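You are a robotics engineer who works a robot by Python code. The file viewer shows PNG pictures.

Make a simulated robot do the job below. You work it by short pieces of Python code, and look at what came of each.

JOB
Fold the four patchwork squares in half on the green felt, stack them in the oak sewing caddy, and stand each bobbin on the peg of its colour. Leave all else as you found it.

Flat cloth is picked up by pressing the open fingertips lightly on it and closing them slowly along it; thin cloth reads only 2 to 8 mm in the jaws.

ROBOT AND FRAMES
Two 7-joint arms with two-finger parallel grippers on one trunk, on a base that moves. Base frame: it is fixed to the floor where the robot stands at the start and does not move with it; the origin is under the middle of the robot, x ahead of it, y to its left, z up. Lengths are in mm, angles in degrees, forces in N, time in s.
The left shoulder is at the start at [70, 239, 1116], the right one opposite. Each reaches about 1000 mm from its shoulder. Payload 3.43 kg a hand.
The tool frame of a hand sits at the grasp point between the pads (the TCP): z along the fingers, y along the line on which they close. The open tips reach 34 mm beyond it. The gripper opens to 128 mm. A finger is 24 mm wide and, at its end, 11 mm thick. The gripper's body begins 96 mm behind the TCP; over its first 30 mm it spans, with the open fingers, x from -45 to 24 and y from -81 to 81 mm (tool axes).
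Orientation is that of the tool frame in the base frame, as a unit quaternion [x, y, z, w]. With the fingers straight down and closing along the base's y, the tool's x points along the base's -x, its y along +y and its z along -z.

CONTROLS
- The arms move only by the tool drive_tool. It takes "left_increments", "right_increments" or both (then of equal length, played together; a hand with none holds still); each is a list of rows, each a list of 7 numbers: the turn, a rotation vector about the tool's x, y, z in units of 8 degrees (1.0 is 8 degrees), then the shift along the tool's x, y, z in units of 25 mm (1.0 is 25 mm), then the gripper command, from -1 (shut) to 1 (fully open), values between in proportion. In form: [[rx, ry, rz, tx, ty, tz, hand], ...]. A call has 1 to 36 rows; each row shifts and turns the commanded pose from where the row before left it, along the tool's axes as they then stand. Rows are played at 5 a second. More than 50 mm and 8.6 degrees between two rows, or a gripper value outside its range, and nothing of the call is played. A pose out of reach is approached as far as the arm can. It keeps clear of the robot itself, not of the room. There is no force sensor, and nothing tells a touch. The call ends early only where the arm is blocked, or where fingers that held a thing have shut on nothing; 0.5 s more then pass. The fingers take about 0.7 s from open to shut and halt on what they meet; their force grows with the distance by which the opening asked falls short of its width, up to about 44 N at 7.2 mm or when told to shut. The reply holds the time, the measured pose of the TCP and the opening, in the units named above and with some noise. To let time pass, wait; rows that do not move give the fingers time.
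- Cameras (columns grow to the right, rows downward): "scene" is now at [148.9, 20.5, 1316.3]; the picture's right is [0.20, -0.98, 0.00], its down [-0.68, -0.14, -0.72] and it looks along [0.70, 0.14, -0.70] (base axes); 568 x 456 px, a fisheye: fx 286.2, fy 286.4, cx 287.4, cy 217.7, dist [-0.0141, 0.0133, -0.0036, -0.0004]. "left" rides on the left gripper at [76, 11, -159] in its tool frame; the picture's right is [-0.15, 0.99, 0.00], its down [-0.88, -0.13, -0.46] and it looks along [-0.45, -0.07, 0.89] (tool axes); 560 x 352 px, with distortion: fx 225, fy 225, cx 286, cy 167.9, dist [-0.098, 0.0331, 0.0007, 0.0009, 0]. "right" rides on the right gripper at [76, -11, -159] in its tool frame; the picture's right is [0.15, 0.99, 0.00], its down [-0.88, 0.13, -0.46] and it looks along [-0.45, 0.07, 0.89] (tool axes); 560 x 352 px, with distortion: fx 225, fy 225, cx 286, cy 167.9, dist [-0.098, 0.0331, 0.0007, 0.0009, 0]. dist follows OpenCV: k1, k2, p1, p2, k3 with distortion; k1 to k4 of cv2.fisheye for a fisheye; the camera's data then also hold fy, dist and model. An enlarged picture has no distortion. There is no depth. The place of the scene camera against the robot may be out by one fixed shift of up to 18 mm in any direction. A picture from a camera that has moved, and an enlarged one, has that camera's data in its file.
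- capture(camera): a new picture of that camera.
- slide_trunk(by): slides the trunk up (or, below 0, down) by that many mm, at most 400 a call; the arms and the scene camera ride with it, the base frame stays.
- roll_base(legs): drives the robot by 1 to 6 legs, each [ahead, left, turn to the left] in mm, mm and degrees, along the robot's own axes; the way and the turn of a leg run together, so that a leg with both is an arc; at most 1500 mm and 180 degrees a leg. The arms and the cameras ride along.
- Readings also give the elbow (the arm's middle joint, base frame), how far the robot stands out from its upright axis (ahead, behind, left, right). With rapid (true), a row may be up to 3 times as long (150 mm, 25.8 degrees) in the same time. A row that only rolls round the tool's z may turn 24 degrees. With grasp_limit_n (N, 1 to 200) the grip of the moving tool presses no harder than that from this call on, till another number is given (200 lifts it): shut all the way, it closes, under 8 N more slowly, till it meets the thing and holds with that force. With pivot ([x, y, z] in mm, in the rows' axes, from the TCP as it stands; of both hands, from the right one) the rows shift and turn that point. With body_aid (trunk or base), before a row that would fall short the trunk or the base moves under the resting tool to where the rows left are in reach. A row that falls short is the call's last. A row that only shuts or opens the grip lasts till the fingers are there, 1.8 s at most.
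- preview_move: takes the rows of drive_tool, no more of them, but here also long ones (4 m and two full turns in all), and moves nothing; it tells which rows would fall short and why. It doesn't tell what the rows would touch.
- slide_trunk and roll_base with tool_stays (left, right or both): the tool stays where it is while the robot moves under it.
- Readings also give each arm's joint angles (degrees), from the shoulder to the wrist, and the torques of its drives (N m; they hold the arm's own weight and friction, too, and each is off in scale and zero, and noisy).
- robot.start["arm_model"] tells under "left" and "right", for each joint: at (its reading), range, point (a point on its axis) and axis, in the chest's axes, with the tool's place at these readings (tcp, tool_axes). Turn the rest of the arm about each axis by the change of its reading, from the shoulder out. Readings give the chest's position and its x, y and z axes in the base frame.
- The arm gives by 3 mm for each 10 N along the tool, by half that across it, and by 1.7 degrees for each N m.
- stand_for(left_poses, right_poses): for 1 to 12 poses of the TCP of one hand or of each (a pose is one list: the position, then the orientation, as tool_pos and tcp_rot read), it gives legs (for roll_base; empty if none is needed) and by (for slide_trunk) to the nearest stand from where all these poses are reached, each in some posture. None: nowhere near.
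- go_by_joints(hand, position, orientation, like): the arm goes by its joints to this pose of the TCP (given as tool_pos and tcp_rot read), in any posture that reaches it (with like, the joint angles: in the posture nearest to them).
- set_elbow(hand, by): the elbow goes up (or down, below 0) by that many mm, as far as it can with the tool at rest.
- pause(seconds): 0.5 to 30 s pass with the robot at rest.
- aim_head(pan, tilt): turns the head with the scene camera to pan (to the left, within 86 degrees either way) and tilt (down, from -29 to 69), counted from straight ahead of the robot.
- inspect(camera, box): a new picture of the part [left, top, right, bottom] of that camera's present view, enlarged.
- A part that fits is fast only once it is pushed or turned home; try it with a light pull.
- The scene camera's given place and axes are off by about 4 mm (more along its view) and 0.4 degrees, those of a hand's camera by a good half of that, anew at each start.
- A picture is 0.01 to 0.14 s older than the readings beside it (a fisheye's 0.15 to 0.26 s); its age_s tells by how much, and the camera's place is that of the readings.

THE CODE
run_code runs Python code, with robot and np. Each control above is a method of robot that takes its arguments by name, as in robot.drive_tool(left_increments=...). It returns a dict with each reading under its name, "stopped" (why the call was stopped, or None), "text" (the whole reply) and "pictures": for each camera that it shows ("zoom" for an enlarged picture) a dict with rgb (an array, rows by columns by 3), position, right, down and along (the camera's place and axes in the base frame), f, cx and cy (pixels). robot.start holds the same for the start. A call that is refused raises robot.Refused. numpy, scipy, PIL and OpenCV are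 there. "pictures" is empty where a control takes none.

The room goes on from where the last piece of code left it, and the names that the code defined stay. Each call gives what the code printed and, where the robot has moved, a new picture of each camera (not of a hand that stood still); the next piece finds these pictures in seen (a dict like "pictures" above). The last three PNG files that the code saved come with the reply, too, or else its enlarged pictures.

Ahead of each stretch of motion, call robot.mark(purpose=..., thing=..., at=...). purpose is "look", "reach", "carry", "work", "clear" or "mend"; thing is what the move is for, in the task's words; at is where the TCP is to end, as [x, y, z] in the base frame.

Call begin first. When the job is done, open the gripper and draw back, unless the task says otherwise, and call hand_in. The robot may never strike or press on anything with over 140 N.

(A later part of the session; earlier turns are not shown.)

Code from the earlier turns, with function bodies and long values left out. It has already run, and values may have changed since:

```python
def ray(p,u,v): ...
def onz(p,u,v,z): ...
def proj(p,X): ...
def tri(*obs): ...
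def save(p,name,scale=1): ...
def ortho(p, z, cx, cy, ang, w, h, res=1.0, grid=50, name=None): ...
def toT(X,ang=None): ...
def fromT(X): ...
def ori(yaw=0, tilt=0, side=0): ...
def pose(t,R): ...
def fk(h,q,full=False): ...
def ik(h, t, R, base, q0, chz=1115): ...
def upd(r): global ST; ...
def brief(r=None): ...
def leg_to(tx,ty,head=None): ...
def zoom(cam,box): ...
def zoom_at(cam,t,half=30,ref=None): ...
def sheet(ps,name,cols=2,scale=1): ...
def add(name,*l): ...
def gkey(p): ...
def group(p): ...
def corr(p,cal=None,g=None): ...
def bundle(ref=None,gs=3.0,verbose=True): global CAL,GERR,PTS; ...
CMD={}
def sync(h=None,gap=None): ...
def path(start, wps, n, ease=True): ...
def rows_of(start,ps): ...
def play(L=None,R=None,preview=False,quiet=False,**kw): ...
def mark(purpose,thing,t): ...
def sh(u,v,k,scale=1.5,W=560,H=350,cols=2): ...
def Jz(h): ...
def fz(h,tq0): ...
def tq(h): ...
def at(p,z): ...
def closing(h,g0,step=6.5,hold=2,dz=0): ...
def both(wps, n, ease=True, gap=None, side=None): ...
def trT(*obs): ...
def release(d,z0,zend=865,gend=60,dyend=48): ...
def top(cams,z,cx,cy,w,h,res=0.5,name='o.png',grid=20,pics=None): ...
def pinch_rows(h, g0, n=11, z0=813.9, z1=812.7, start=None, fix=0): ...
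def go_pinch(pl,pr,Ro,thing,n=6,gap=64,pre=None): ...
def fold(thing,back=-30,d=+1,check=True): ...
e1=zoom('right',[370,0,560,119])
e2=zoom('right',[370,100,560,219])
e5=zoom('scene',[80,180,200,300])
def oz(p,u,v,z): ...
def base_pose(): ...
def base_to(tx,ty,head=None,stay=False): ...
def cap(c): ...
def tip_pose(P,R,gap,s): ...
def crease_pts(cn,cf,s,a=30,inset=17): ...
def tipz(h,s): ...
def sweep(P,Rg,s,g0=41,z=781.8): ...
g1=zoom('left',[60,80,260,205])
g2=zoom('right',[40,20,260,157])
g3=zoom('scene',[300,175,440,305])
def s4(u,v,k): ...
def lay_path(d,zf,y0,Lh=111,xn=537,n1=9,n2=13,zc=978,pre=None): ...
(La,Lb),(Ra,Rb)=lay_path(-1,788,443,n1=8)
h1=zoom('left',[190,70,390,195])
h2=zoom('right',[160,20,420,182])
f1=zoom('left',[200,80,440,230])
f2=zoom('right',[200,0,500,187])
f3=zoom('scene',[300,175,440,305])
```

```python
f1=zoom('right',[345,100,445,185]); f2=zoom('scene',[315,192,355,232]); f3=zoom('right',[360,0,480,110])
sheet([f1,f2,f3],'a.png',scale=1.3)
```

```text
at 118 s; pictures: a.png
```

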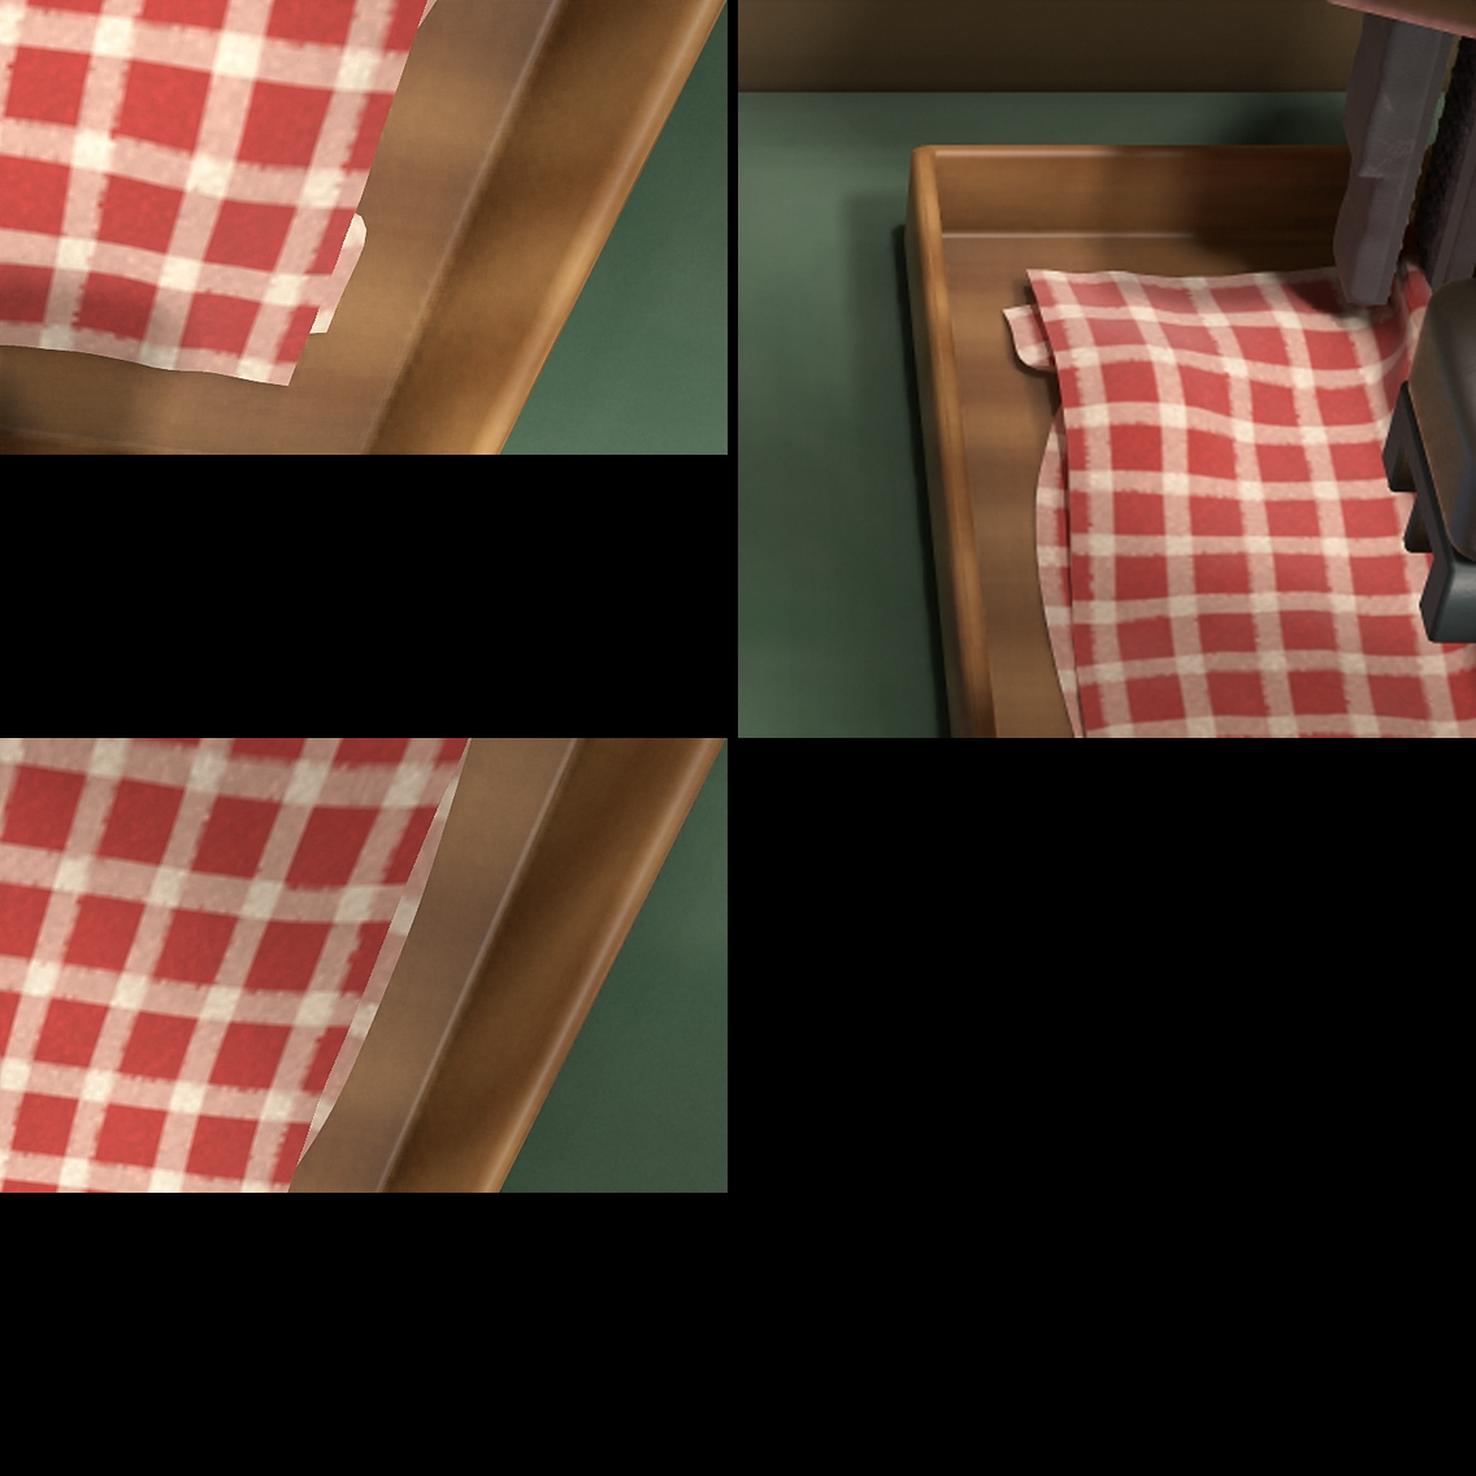

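```python
def release_in(d,z0,shift=12,zend=872):
    out=[]
    for h in('left','right'):
        t,R,g=CMD[h]
        pts=[(1,0,14),(4,0,22),(0.7*shift,3,24),(shift,9,24),(shift,18,24),(shift,29,28),(shift-2,zend-z0,34)]
        out.append([(np.array([t[0],t[1]+d*dy,z0+dz]),R,float(gg)) for dy,dz,gg in pts])
    return out
L,R=release_in(-1,831)
mark('clear','red checked patchwork square',L[-1][0]); play(L,R)
f1=zoom('left',[200,80,440,230]); f2=zoom('right',[200,0,500,187]); f3=zoom('scene',[300,175,440,305]); f4=zoom('scene',[190,180,310,300])
sheet([f1,f2,f3,f4],'a.png',scale=1.4)
```

```text
t 120.2 stopped None base [ 43.7 536.8] 24.2 chest z 1115.6
  left [537.  319.3 872.1] z [-0.004  0.001 -1.   ] y [-0.     1.     0.001] gap 34.6 q [96.3, -12.2, -97.9, 83.5, 97.1, -81.5, 94.6] tq [27.54, 2.22, 11.09, -2.79, 0.09, -0.05, 0.15]
  right [755.  319.  871.5] z [ 0.     0.002 -1.   ] y [0.004 1.    0.002] gap 33.6 q [87.5, 32.6, -86.4, 79.6, -92.6, 91.7, -132.7] tq [42.93, 1.13, 7.08, 0.9, 0.04, -0.12, 0.04]
  err left [-0.   0.3  0.1] 0.23
  err right [ 0.  -0.  -0.5] 0.26
at 120 s; pictures: scene, right, left, a.png
```

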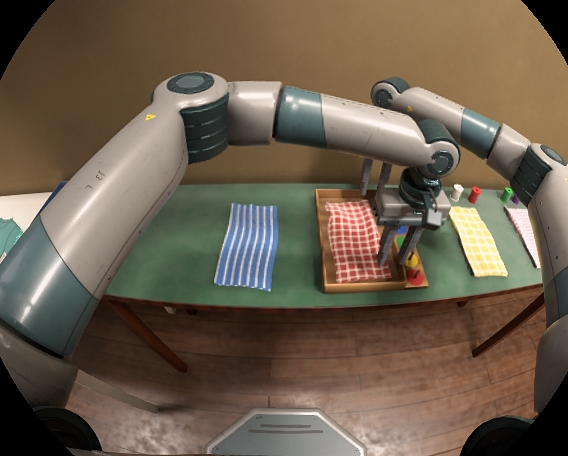

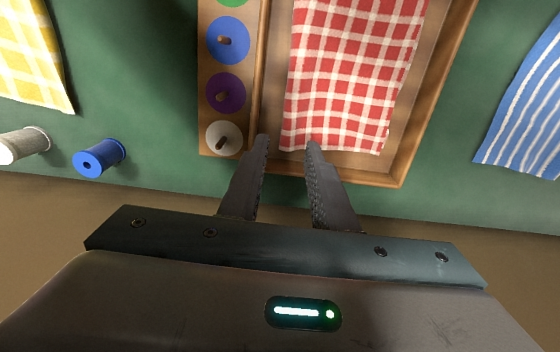

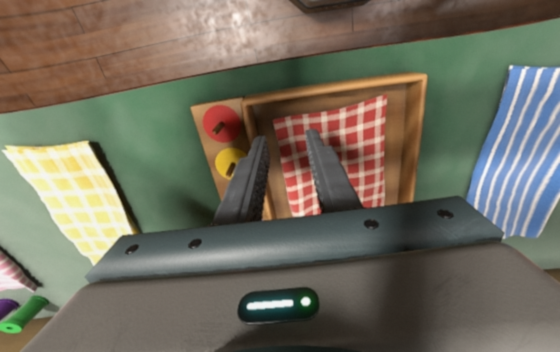

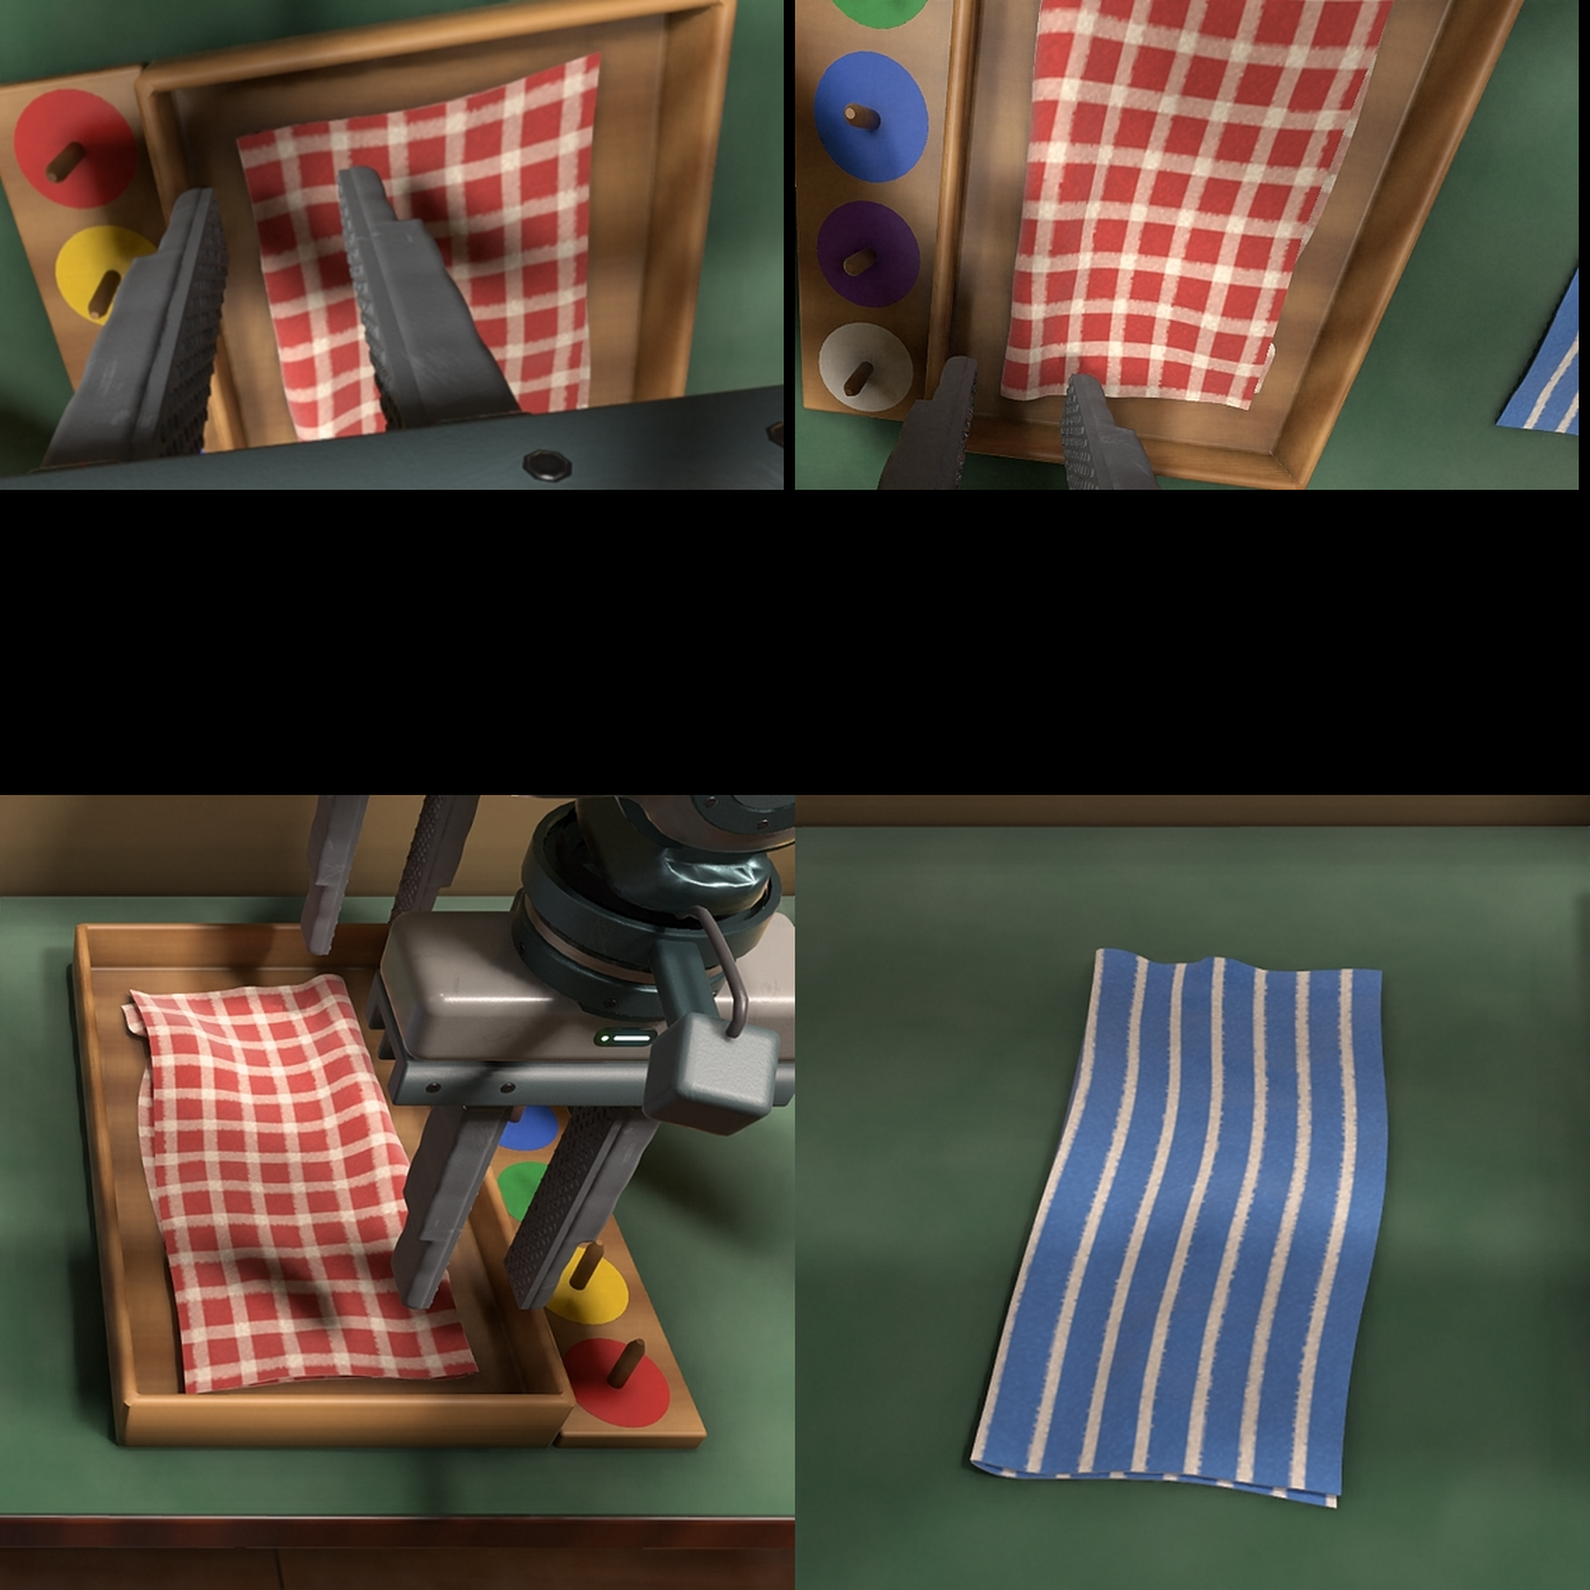

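```python
print('near crease',trT((f1,*s4(237,137,0)),(f3,*s4(479,1373,2))),'near free',trT((f1,*s4(601,53,0)),(f3,*s4(187,1392,2))))
print('far crease',trT((f2,*s4(1003,396,1)),(f3,*s4(338,975,2))),'far free',trT((f2,*s4(1247,409,1)),(f3,*s4(130,990,2))))
print('blue crease',oz(f4,*s4(971,1461,3),789),oz(f4,*s4(1098,949,3),789))
s_in=-1
Pn,Pf,YAW=crease_pts((512,686),(761,682),s_in); print(Pn,Pf,YAW)
Rg=ori(YAW,0,3.5*s_in); G0=41
def to_crease(P,h,z=812,n=14):
    t=CMD[h][0]; e=tip_pose(at(P,z),Rg,G0,s_in)
    mid=np.array([(t[0]+e[0][0])/2,t[1]+0.75*(e[0][1]-t[1]),max(t[2],872)])
    return path(CMD[h],[(mid,Rg,G0),e],n)
L=to_crease(Pn,'left'); R=to_crease(Pf,'right')
L2=L+[tip_pose(at(Pn,782),Rg,G0,s_in)];R2=R+[tip_pose(at(Pf,782),Rg,G0,s_in)]
play(L2,R2,preview=True);
```

```text
near crease (array([523. , 307.6, 791.3]), [0.1, 0.1]) near free (array([513.8, 431.6, 790.4]), [0.4, 0.4])
far crease (array([774. , 316.3, 792.1]), [1.5, 1.5]) far free (array([763.6, 432.3, 790.7]), [0.6, 0.6])
blue crease [513.5 691.8 789. ] [763.7 685.5 789. ]
[526.51619938 655.76293739] [742.52045655 652.29298948] -0.920334966849057
every row is in reach
at 120 s; pictures: scene
```

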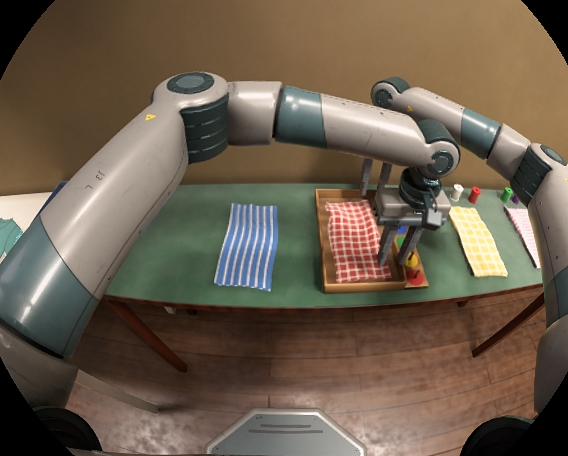

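```python
Pn,Pf,YAW=crease_pts((512,690),(762,684.5),s_in); Rg=ori(YAW,0,3.5*s_in)
L=to_crease(Pn,'left',z=806); R=to_crease(Pf,'right',z=806)
mark('reach','blue patchwork square',tip_pose(at(Pn,782),Rg,G0,s_in)[0]); play(L,R)
top(['left','right'],789,640,650,240,320,res=0.4)
```

```text
t 124.5 stopped None base [ 43.7 536.8] 24.2 chest z 1113.6
  left [527.4 682.5 838.2] z [-0.001 -0.061 -0.998] y [ 0.022  0.998 -0.061] gap 40.6 q [95.9, 38.9, -104.1, 125.5, 87.8, -75.5, 84.9] tq [23.94, 1.12, 10.28, -1.31, 0.03, 0.14, 0.13]
  right [744.7 677.3 838.4] z [-0.001 -0.061 -0.998] y [ 0.02   0.998 -0.061] gap 39.7 q [86.5, -13.0, -89.6, 43.2, -95.2, 91.1, -122.3] tq [43.34, 0.02, 4.91, 1.41, -0.07, -0.12, 0.05]
  err left [ 0.6  0.3 -0.5] 0.01
  err right [ 0.8 -0.2 -0.3] 0.11
at 124 s; pictures: scene, right, left, o.png
```

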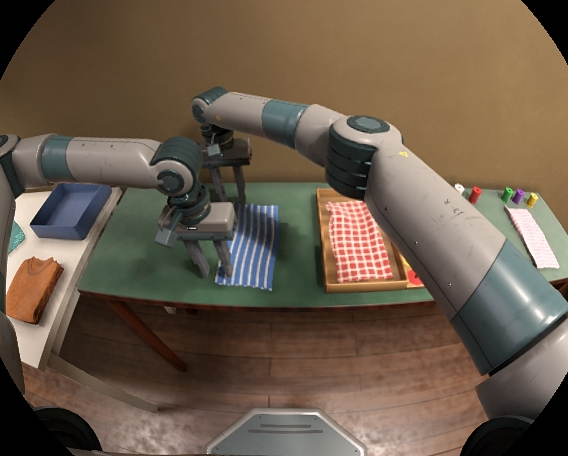

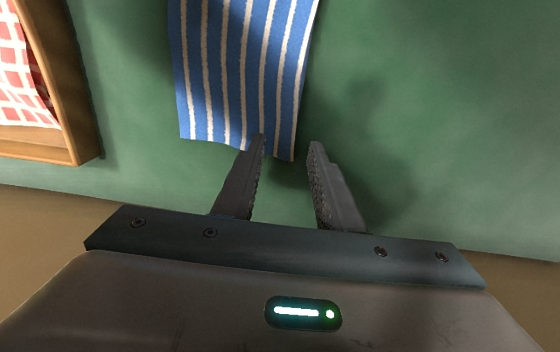

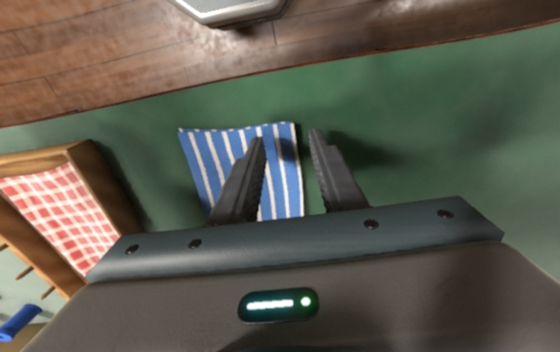

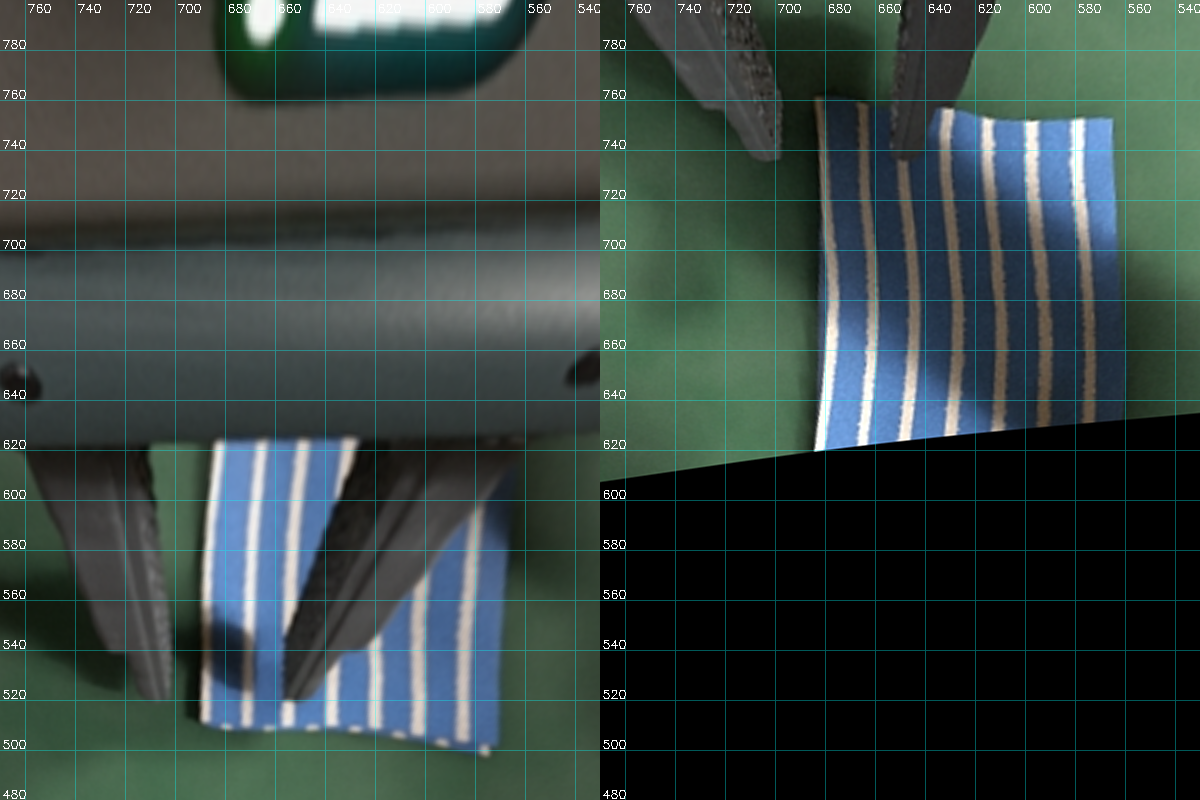

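```python
def sweep(P,Rg,s,g0=41,z=781.8):
    gs=list(np.arange(g0-4,11.9,-4))+[7,0,0]; out=[]
    for k,g in enumerate(gs):
        up={len(gs)-3:0.8,len(gs)-2:2.0,len(gs)-1:3.5}.get(k,0)
        t,R,_=tip_pose(at(P,z+up),Rg,max(g,4),s); out.append((t,R,float(g)))
    return out
def grab(cn,cf,s,thing,a=27,g0=39):
    global Pn,Pf,YAW,Rg,s_in
    s_in=s; Pn,Pf,YAW=crease_pts(cn,cf,s,a); Rg=ori(YAW,0,3.5*s)
    sq=[path(CMD[h],[tip_pose(at(P,785),Rg,g0,s)],4)+[tip_pose(at(P,782.6),Rg,g0,s),tip_pose(at(P,781.6),Rg,g0,s)] for h,P in (('left',Pn),('right',Pf))]
    mark('reach',thing,sq[0][-1][0]); play(*sq,quiet=True)
    for h in CMD: print(h,'inner',tipz(h,s),'outer',tipz(h,-s))
    play(sweep(Pn,Rg,s,g0),sweep(Pf,Rg,s,g0))
grab((511,689.5),(761,684),-1,'blue patchwork square')
f1=zoom('left',[230,100,350,175]); f2=zoom('right',[180,50,380,175])
sheet([f1,f2],'a.png',scale=1.3)
```

```text
left inner [525.7 661.1 782.9] outer [526.6 701.6 780.5]
right inner [742.8 656.9 782.9] outer [743.6 696.5 780.6]
t 128.0 stopped None base [ 43.7 536.8] 24.2 chest z 1116.3
  left [526.2 665.7 818.6] z [-0.006 -0.062 -0.998] y [ 0.02   0.998 -0.062] gap 1.9 q [93.7, 36.3, -105.2, 124.5, 85.2, -74.1, 87.0] tq [25.78, 0.98, 10.15, -0.61, 0.27, -0.04, 0.12]
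  right [743.  661.1 818.8] z [-0.003 -0.059 -0.998] y [ 0.02   0.998 -0.059] gap 1.9 q [84.8, -10.2, -90.6, 47.2, -95.8, 89.6, -121.2] tq [44.48, -0.04, 5.21, 0.78, -0.15, -0.05, 0.03]
  err left [ 0.7 -0.5 -0.5] 0.28
  err right [ 0.5 -0.3 -0.3] 0.19
at 128 s; pictures: scene, right, left, a.png
```

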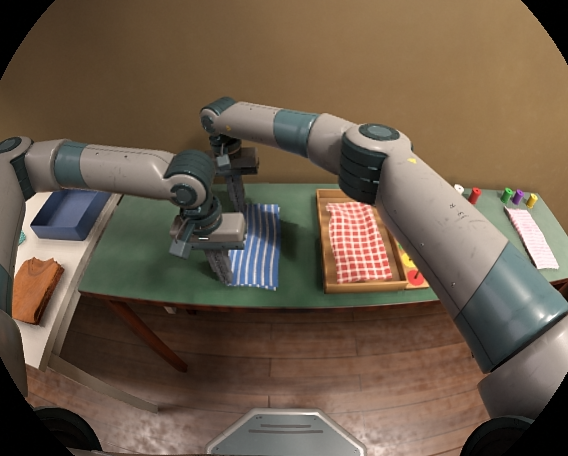

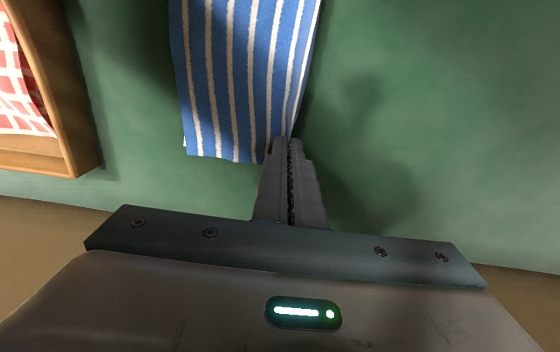

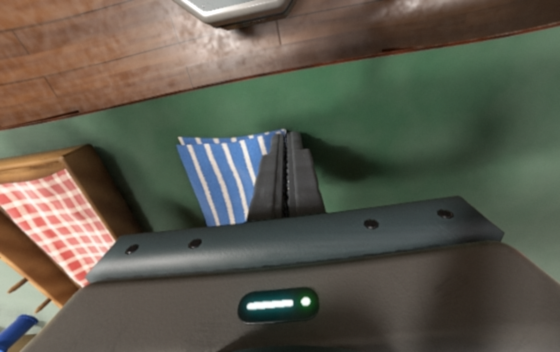

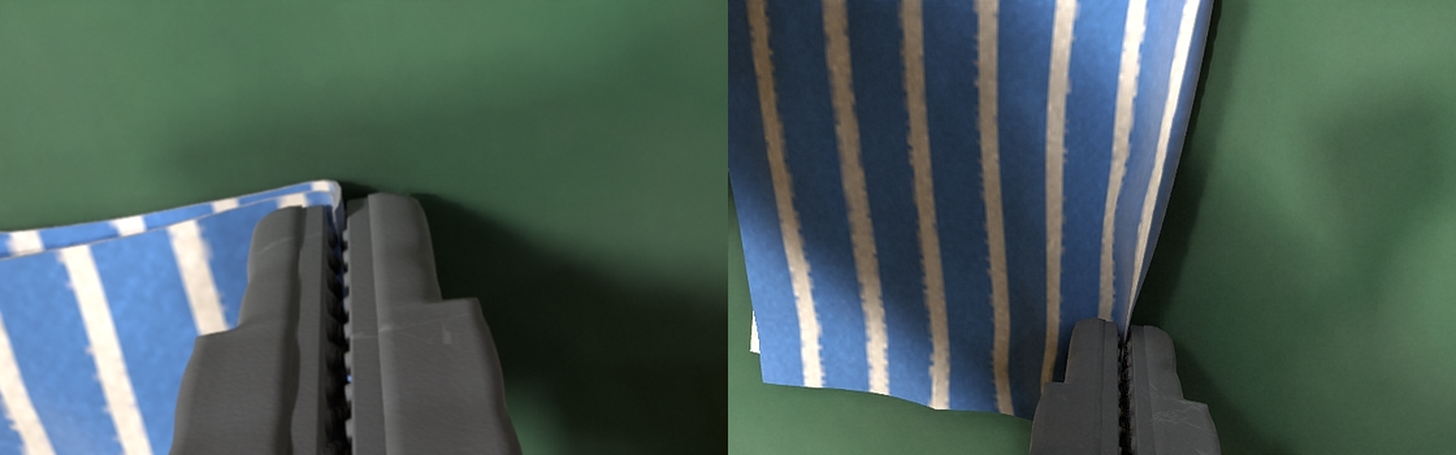

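```python
def carry_in(d,y0,zt,lift=True,n=20,xn=538,zc=980):
    sp=np.linalg.norm((CMD['left'][0]-CMD['right'][0])[:2]); Rz=ori(0); out=[]
    for h,x in (('left',xn),('right',xn+sp)):
        t=CMD[h][0]; w=[]
        if lift: w=[(t+[0,0,30],),([t[0]+0.3*(x-t[0]),t[1]+d*30,935],Rz)]
        if abs(t[1]-y0)>90: w+=[([x,y0-d*70,zc],Rz)]
        w+=[([x,y0-d*20,zc],Rz),([x,y0-d*3,max(zc-10,zt+5)],Rz),([x,y0,zt],Rz)]
        out.append(path(CMD[h],w,n))
    return out
def lay(d,zf,Lh,ze,total,n=13):
    out=[]
    for h in ('left','right'):
        t=CMD[h][0]
        w=[([t[0],t[1]+d*dx,z+34],) for dx,z in ((5,zf+Lh),(17,zf+Lh-11),(46,zf+Lh-33),(86,max(zf+Lh-68,ze+24)),(total,ze))]
        out.append(path(CMD[h],w,n))
    return out
L,R=carry_in(-1,444,944)
mark('carry','blue patchwork square',[538,331,837]); play(L,R)
h1=zoom('left',[210,70,370,170]); h2=zoom('right',[160,20,420,182]); h3=zoom('scene',[290,200,390,300])
sheet([h1,h2,h3],'a.png',scale=1.4)
```

```text
t 133.5 stopped None base [ 43.7 536.8] 24.2 chest z 1116.1
  left [538.5 443.5 944. ] z [ 0.002 -0.002 -1.   ] y [-0.004  1.    -0.002] gap 1.9 q [105.0, 4.6, -96.7, 102.2, 103.2, -81.6, 95.7] tq [27.23, 3.62, 10.59, -3.14, 0.09, -0.06, 0.15]
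  right [755.2 443.3 943.7] z [-0.    -0.002 -1.   ] y [ 0.004  1.    -0.002] gap 1.9 q [92.8, 19.3, -84.1, 74.3, -89.5, 97.2, -124.5] tq [44.08, 0.9, 6.86, 0.87, -0.04, -0.19, 0.08]
  err left [ 0.5 -0.5  0. ] 0.29
  err right [ 0.1 -0.7 -0.3] 0.26
at 134 s; pictures: scene, right, left, a.png
```

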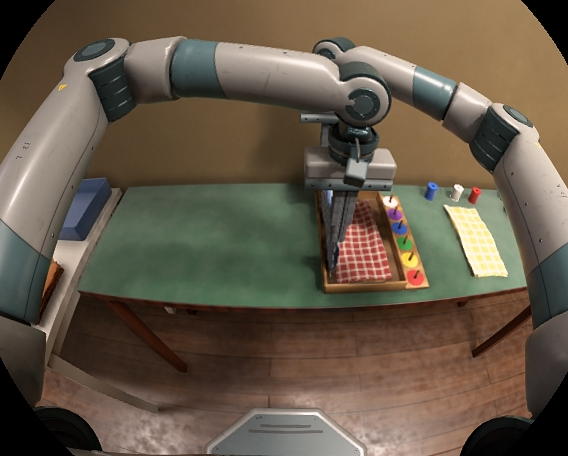

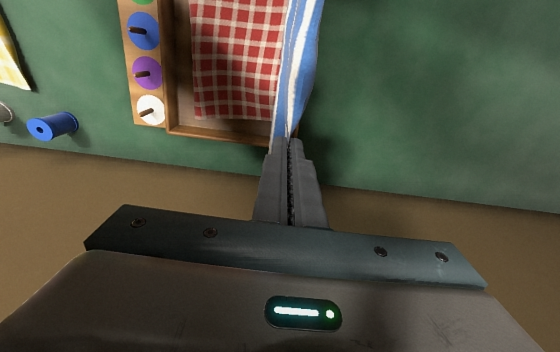

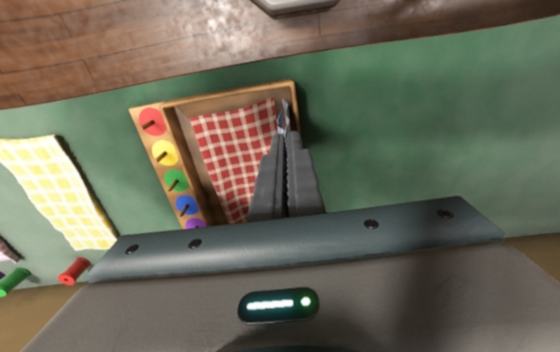

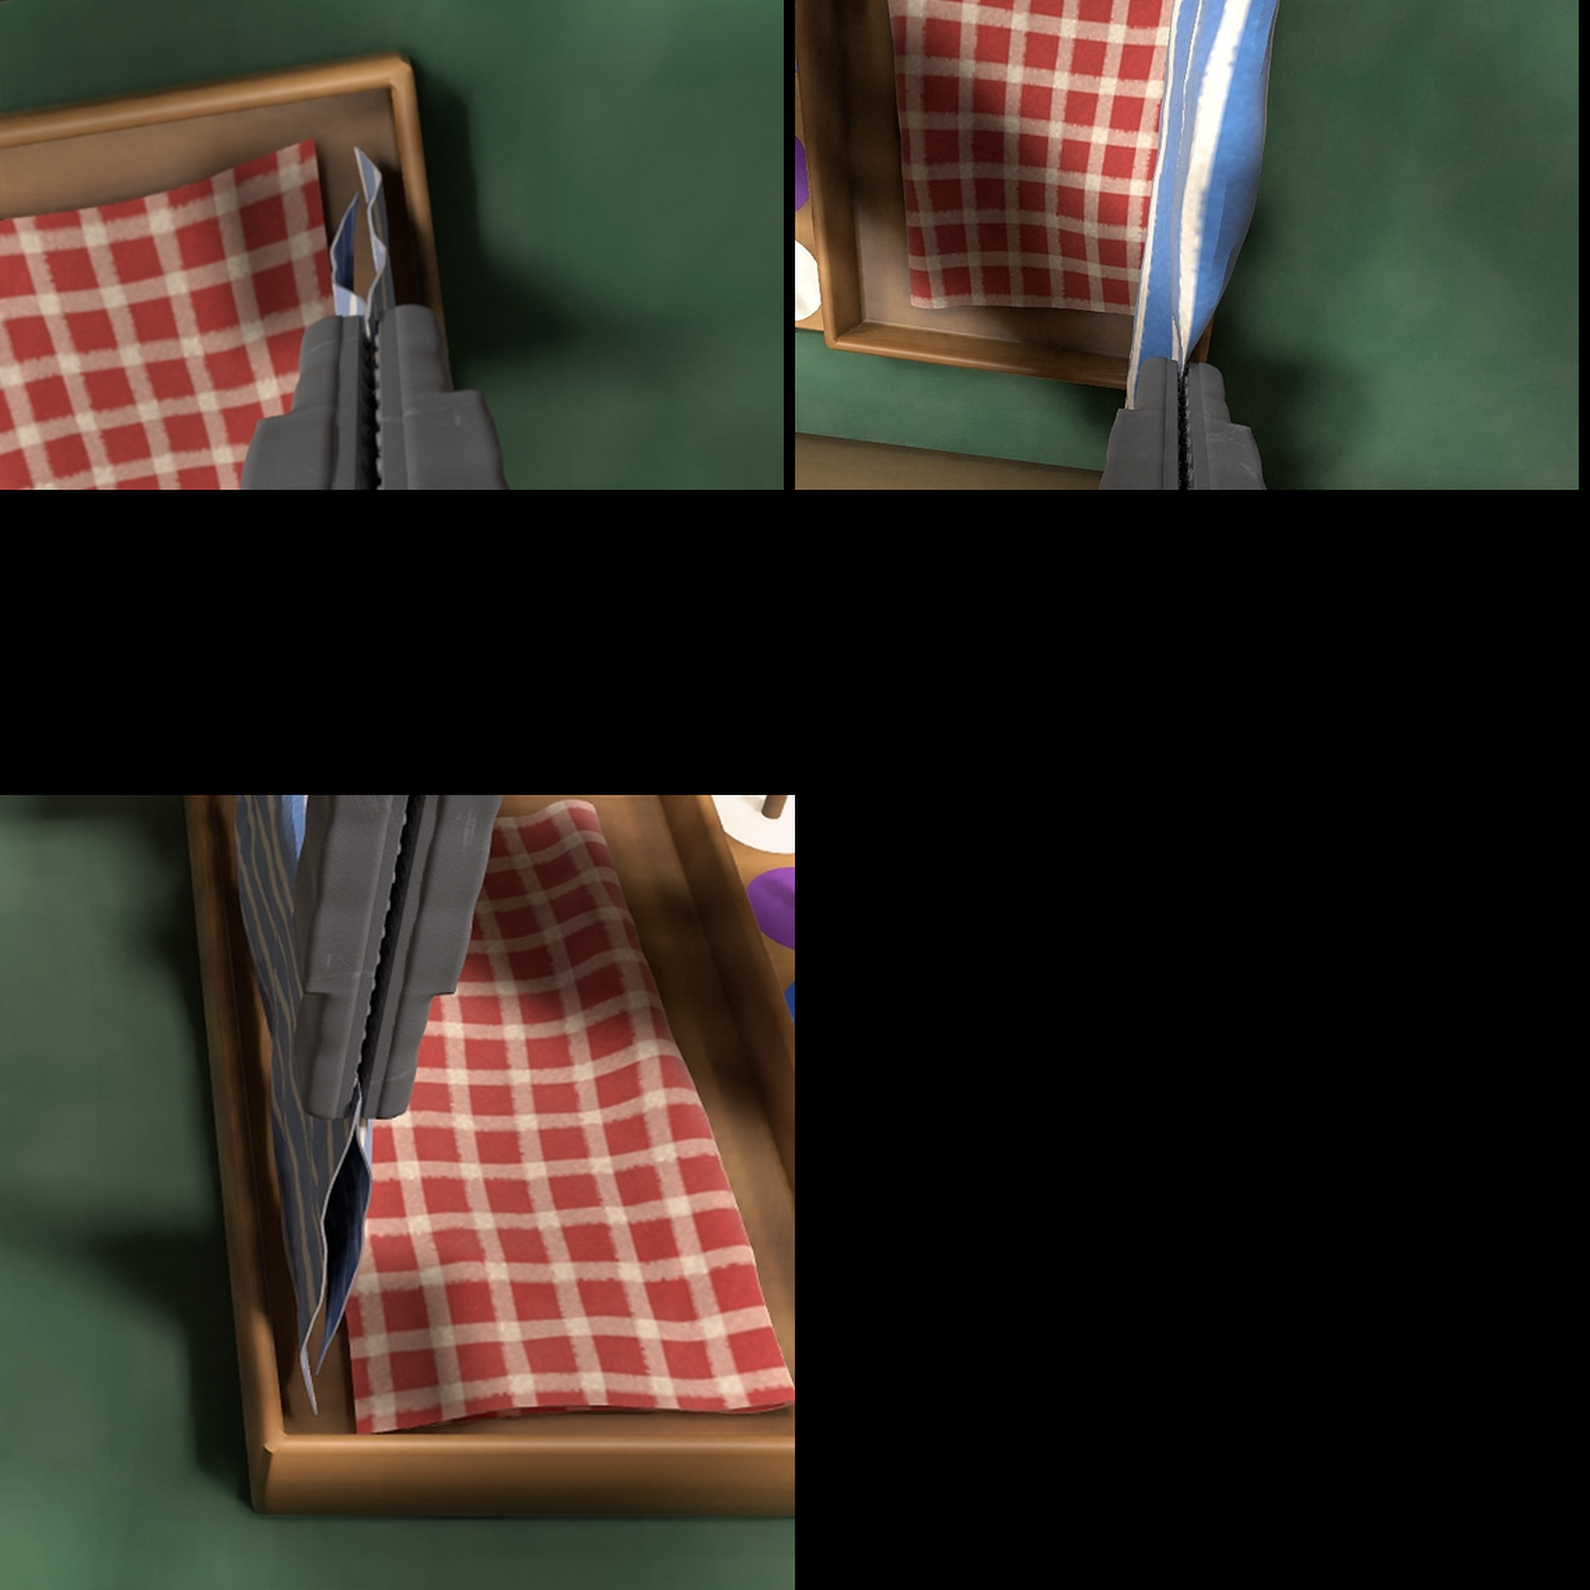

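```python
print(trT((h1,*s4(356,148,0)),(h3,*s4(317,1414,2))),trT((h1,*s4(358,193,0)),(h3,*s4(319,1374,2))))
k1=zoom('right',[240,95,340,175]); k2=zoom('scene',[305,175,355,235])
sheet([k1,k2],'a.png',scale=1.4)
```

```text
(array([516.6, 443.2, 794.8]), [0.3, 0.3]) (array([528.6, 441.7, 796.4]), [0.1, 0.1])
at 134 s; pictures: a.png
```

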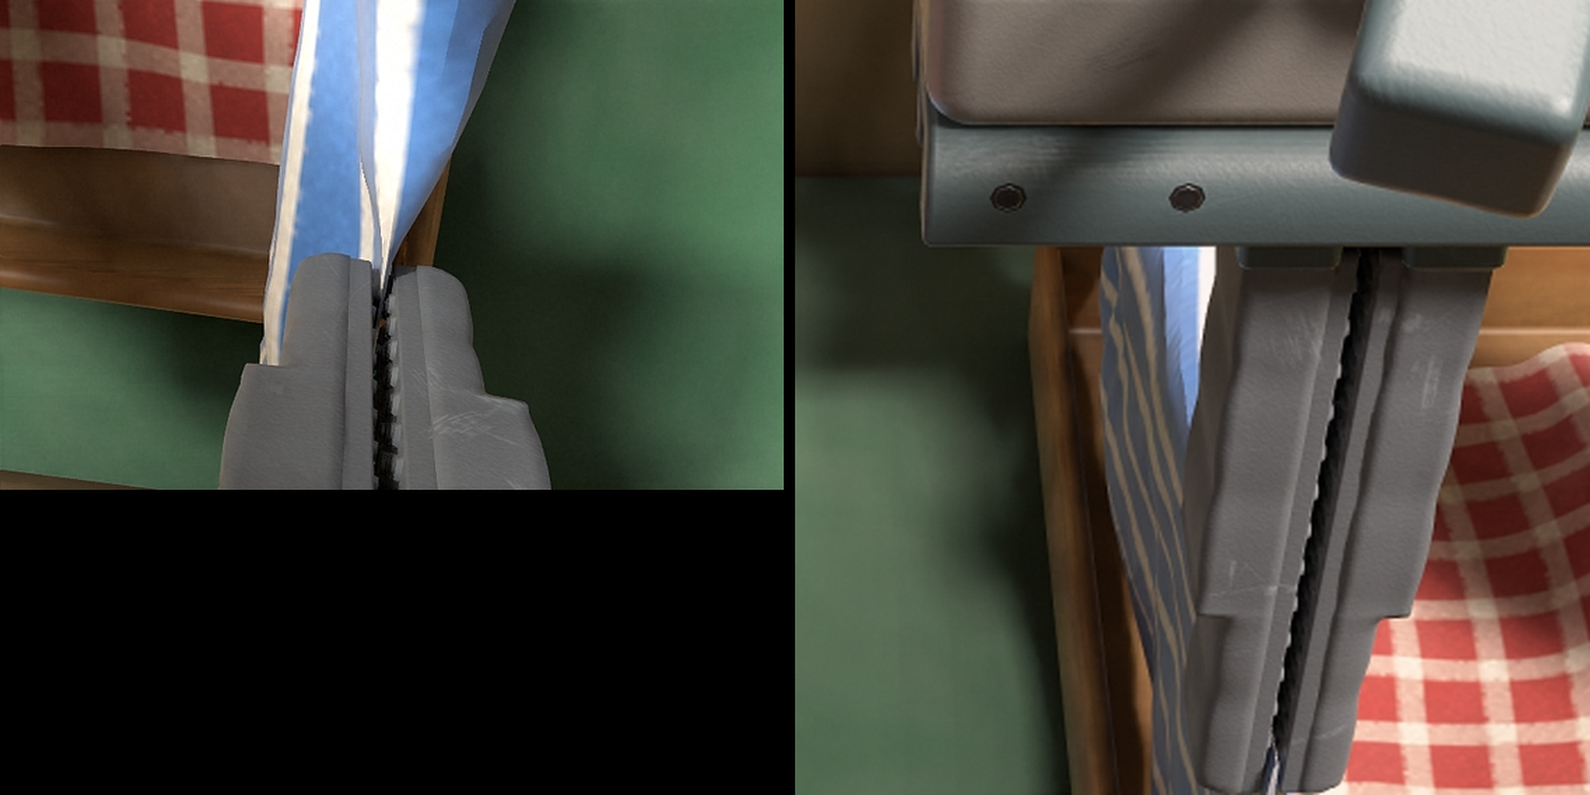

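```python
L,R=lay(-1,786,115,803,117)
mark('carry','blue patchwork square',L[-1][0]); play(L,R)
f1=zoom('left',[200,80,440,230]); f2=zoom('right',[200,0,500,187]); f3=zoom('scene',[300,175,440,305])
sheet([f1,f2,f3],'a.png',scale=1.4)
```

```text
t 136.8 stopped None base [ 43.7 536.8] 24.2 chest z 1115.1
  left [538.5 326.5 837.2] z [ 0.002 -0.    -1.   ] y [-0.002  1.    -0.   ] gap 1.9 q [95.4, -11.8, -102.4, 84.6, 96.3, -77.0, 95.1] tq [26.63, 2.42, 10.58, -2.44, 0.05, 0.08, 0.14]
  right [755.2 326.6 837.1] z [ 0.  0. -1.] y [0.004 1.    0.   ] gap 1.9 q [84.6, 31.7, -86.6, 79.2, -94.9, 89.6, -132.3] tq [41.74, 2.21, 6.82, 1.59, -0.21, -0.18, 0.07]
  err left [ 0.5 -0.5  0.2] 0.17
  err right [ 0.2 -0.4  0.1] 0.23
at 137 s; pictures: scene, right, left, a.png
```

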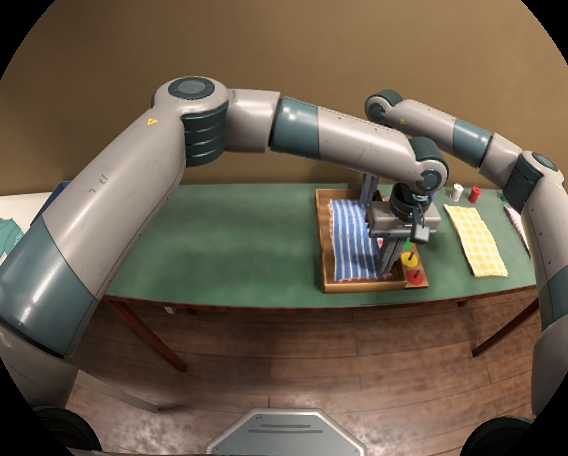

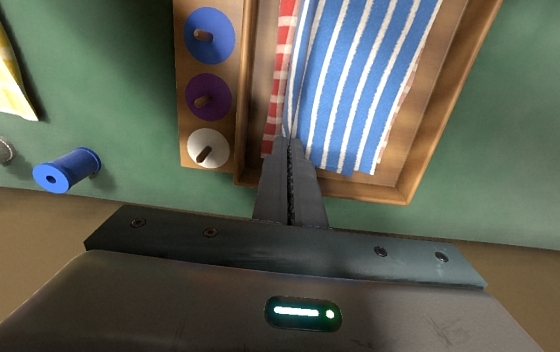

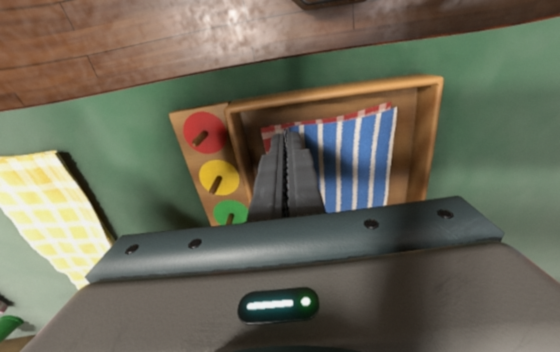

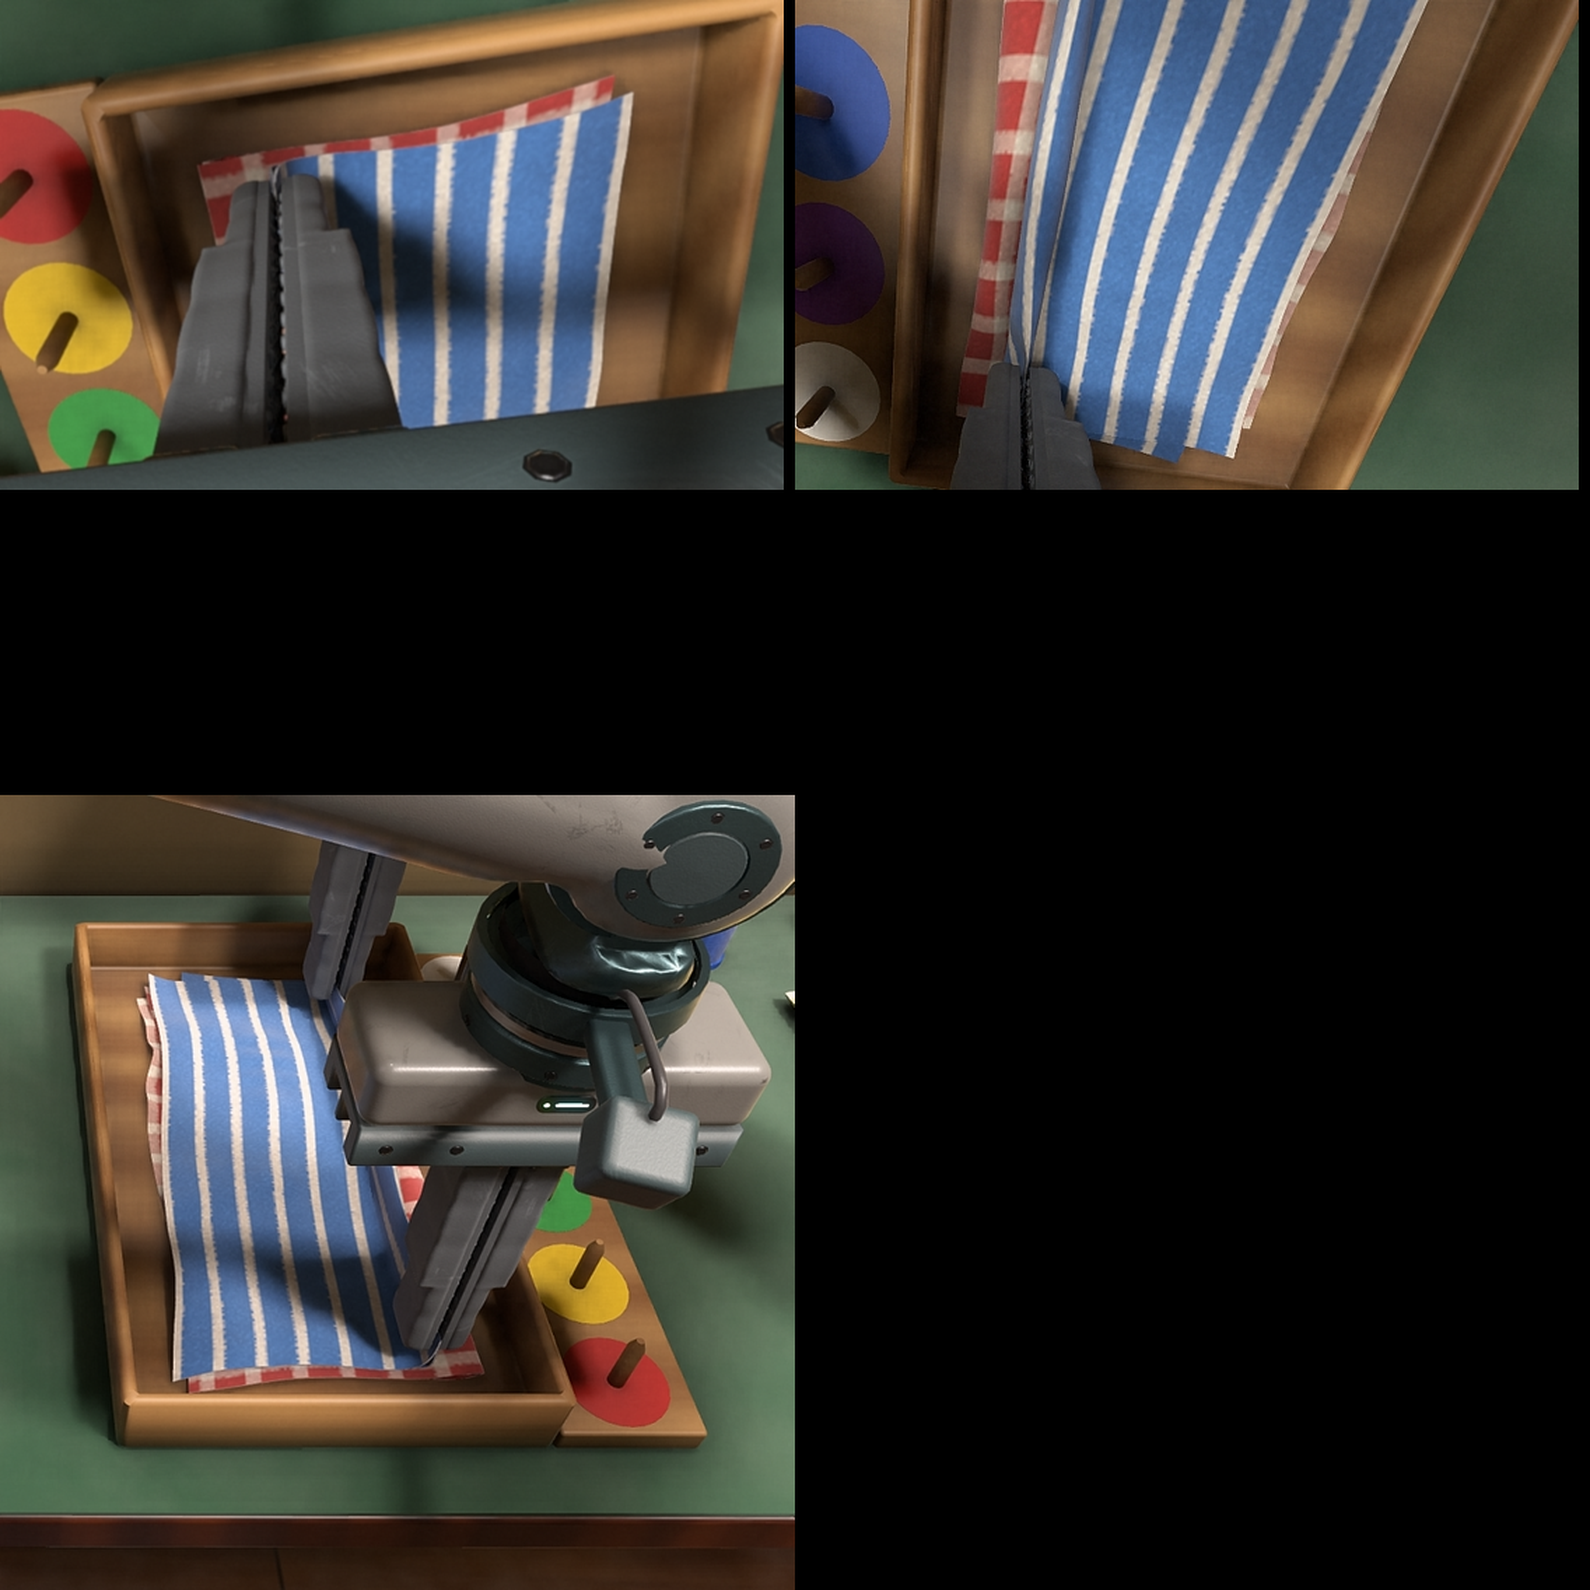

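```python
L,R=release_in(-1,837,shift=12,zend=878)
mark('clear','blue patchwork square',L[-1][0]); play(L,R)
f1=zoom('left',[200,80,440,230]); f2=zoom('right',[220,20,480,182]); f3=zoom('scene',[300,175,440,305]); f4=zoom('scene',[420,180,560,300])
sheet([f1,f2,f3,f4],'a.png',scale=1.4)
```

```text
t 139.1 stopped None base [ 43.7 536.8] 24.2 chest z 1115.8
  left [538.6 316.2 878. ] z [-0.004  0.001 -1.   ] y [-0.004  1.     0.001] gap 33.9 q [98.5, -12.9, -99.7, 82.6, 99.8, -79.8, 94.0] tq [27.62, 4.26, 10.55, -2.56, 0.06, 0.01, 0.19]
  right [754.8 316.2 877.4] z [ 0.003  0.003 -1.   ] y [0.004 1.    0.004] gap 33.9 q [87.5, 32.9, -85.4, 80.0, -92.9, 92.4, -132.7] tq [43.07, 1.01, 7.05, 1.05, 0.03, -0.12, 0.02]
  err left [ 0.6 -0.8  0. ] 0.33
  err right [-0.3 -0.8 -0.6] 0.35
at 139 s; pictures: scene, right, left, a.png
```

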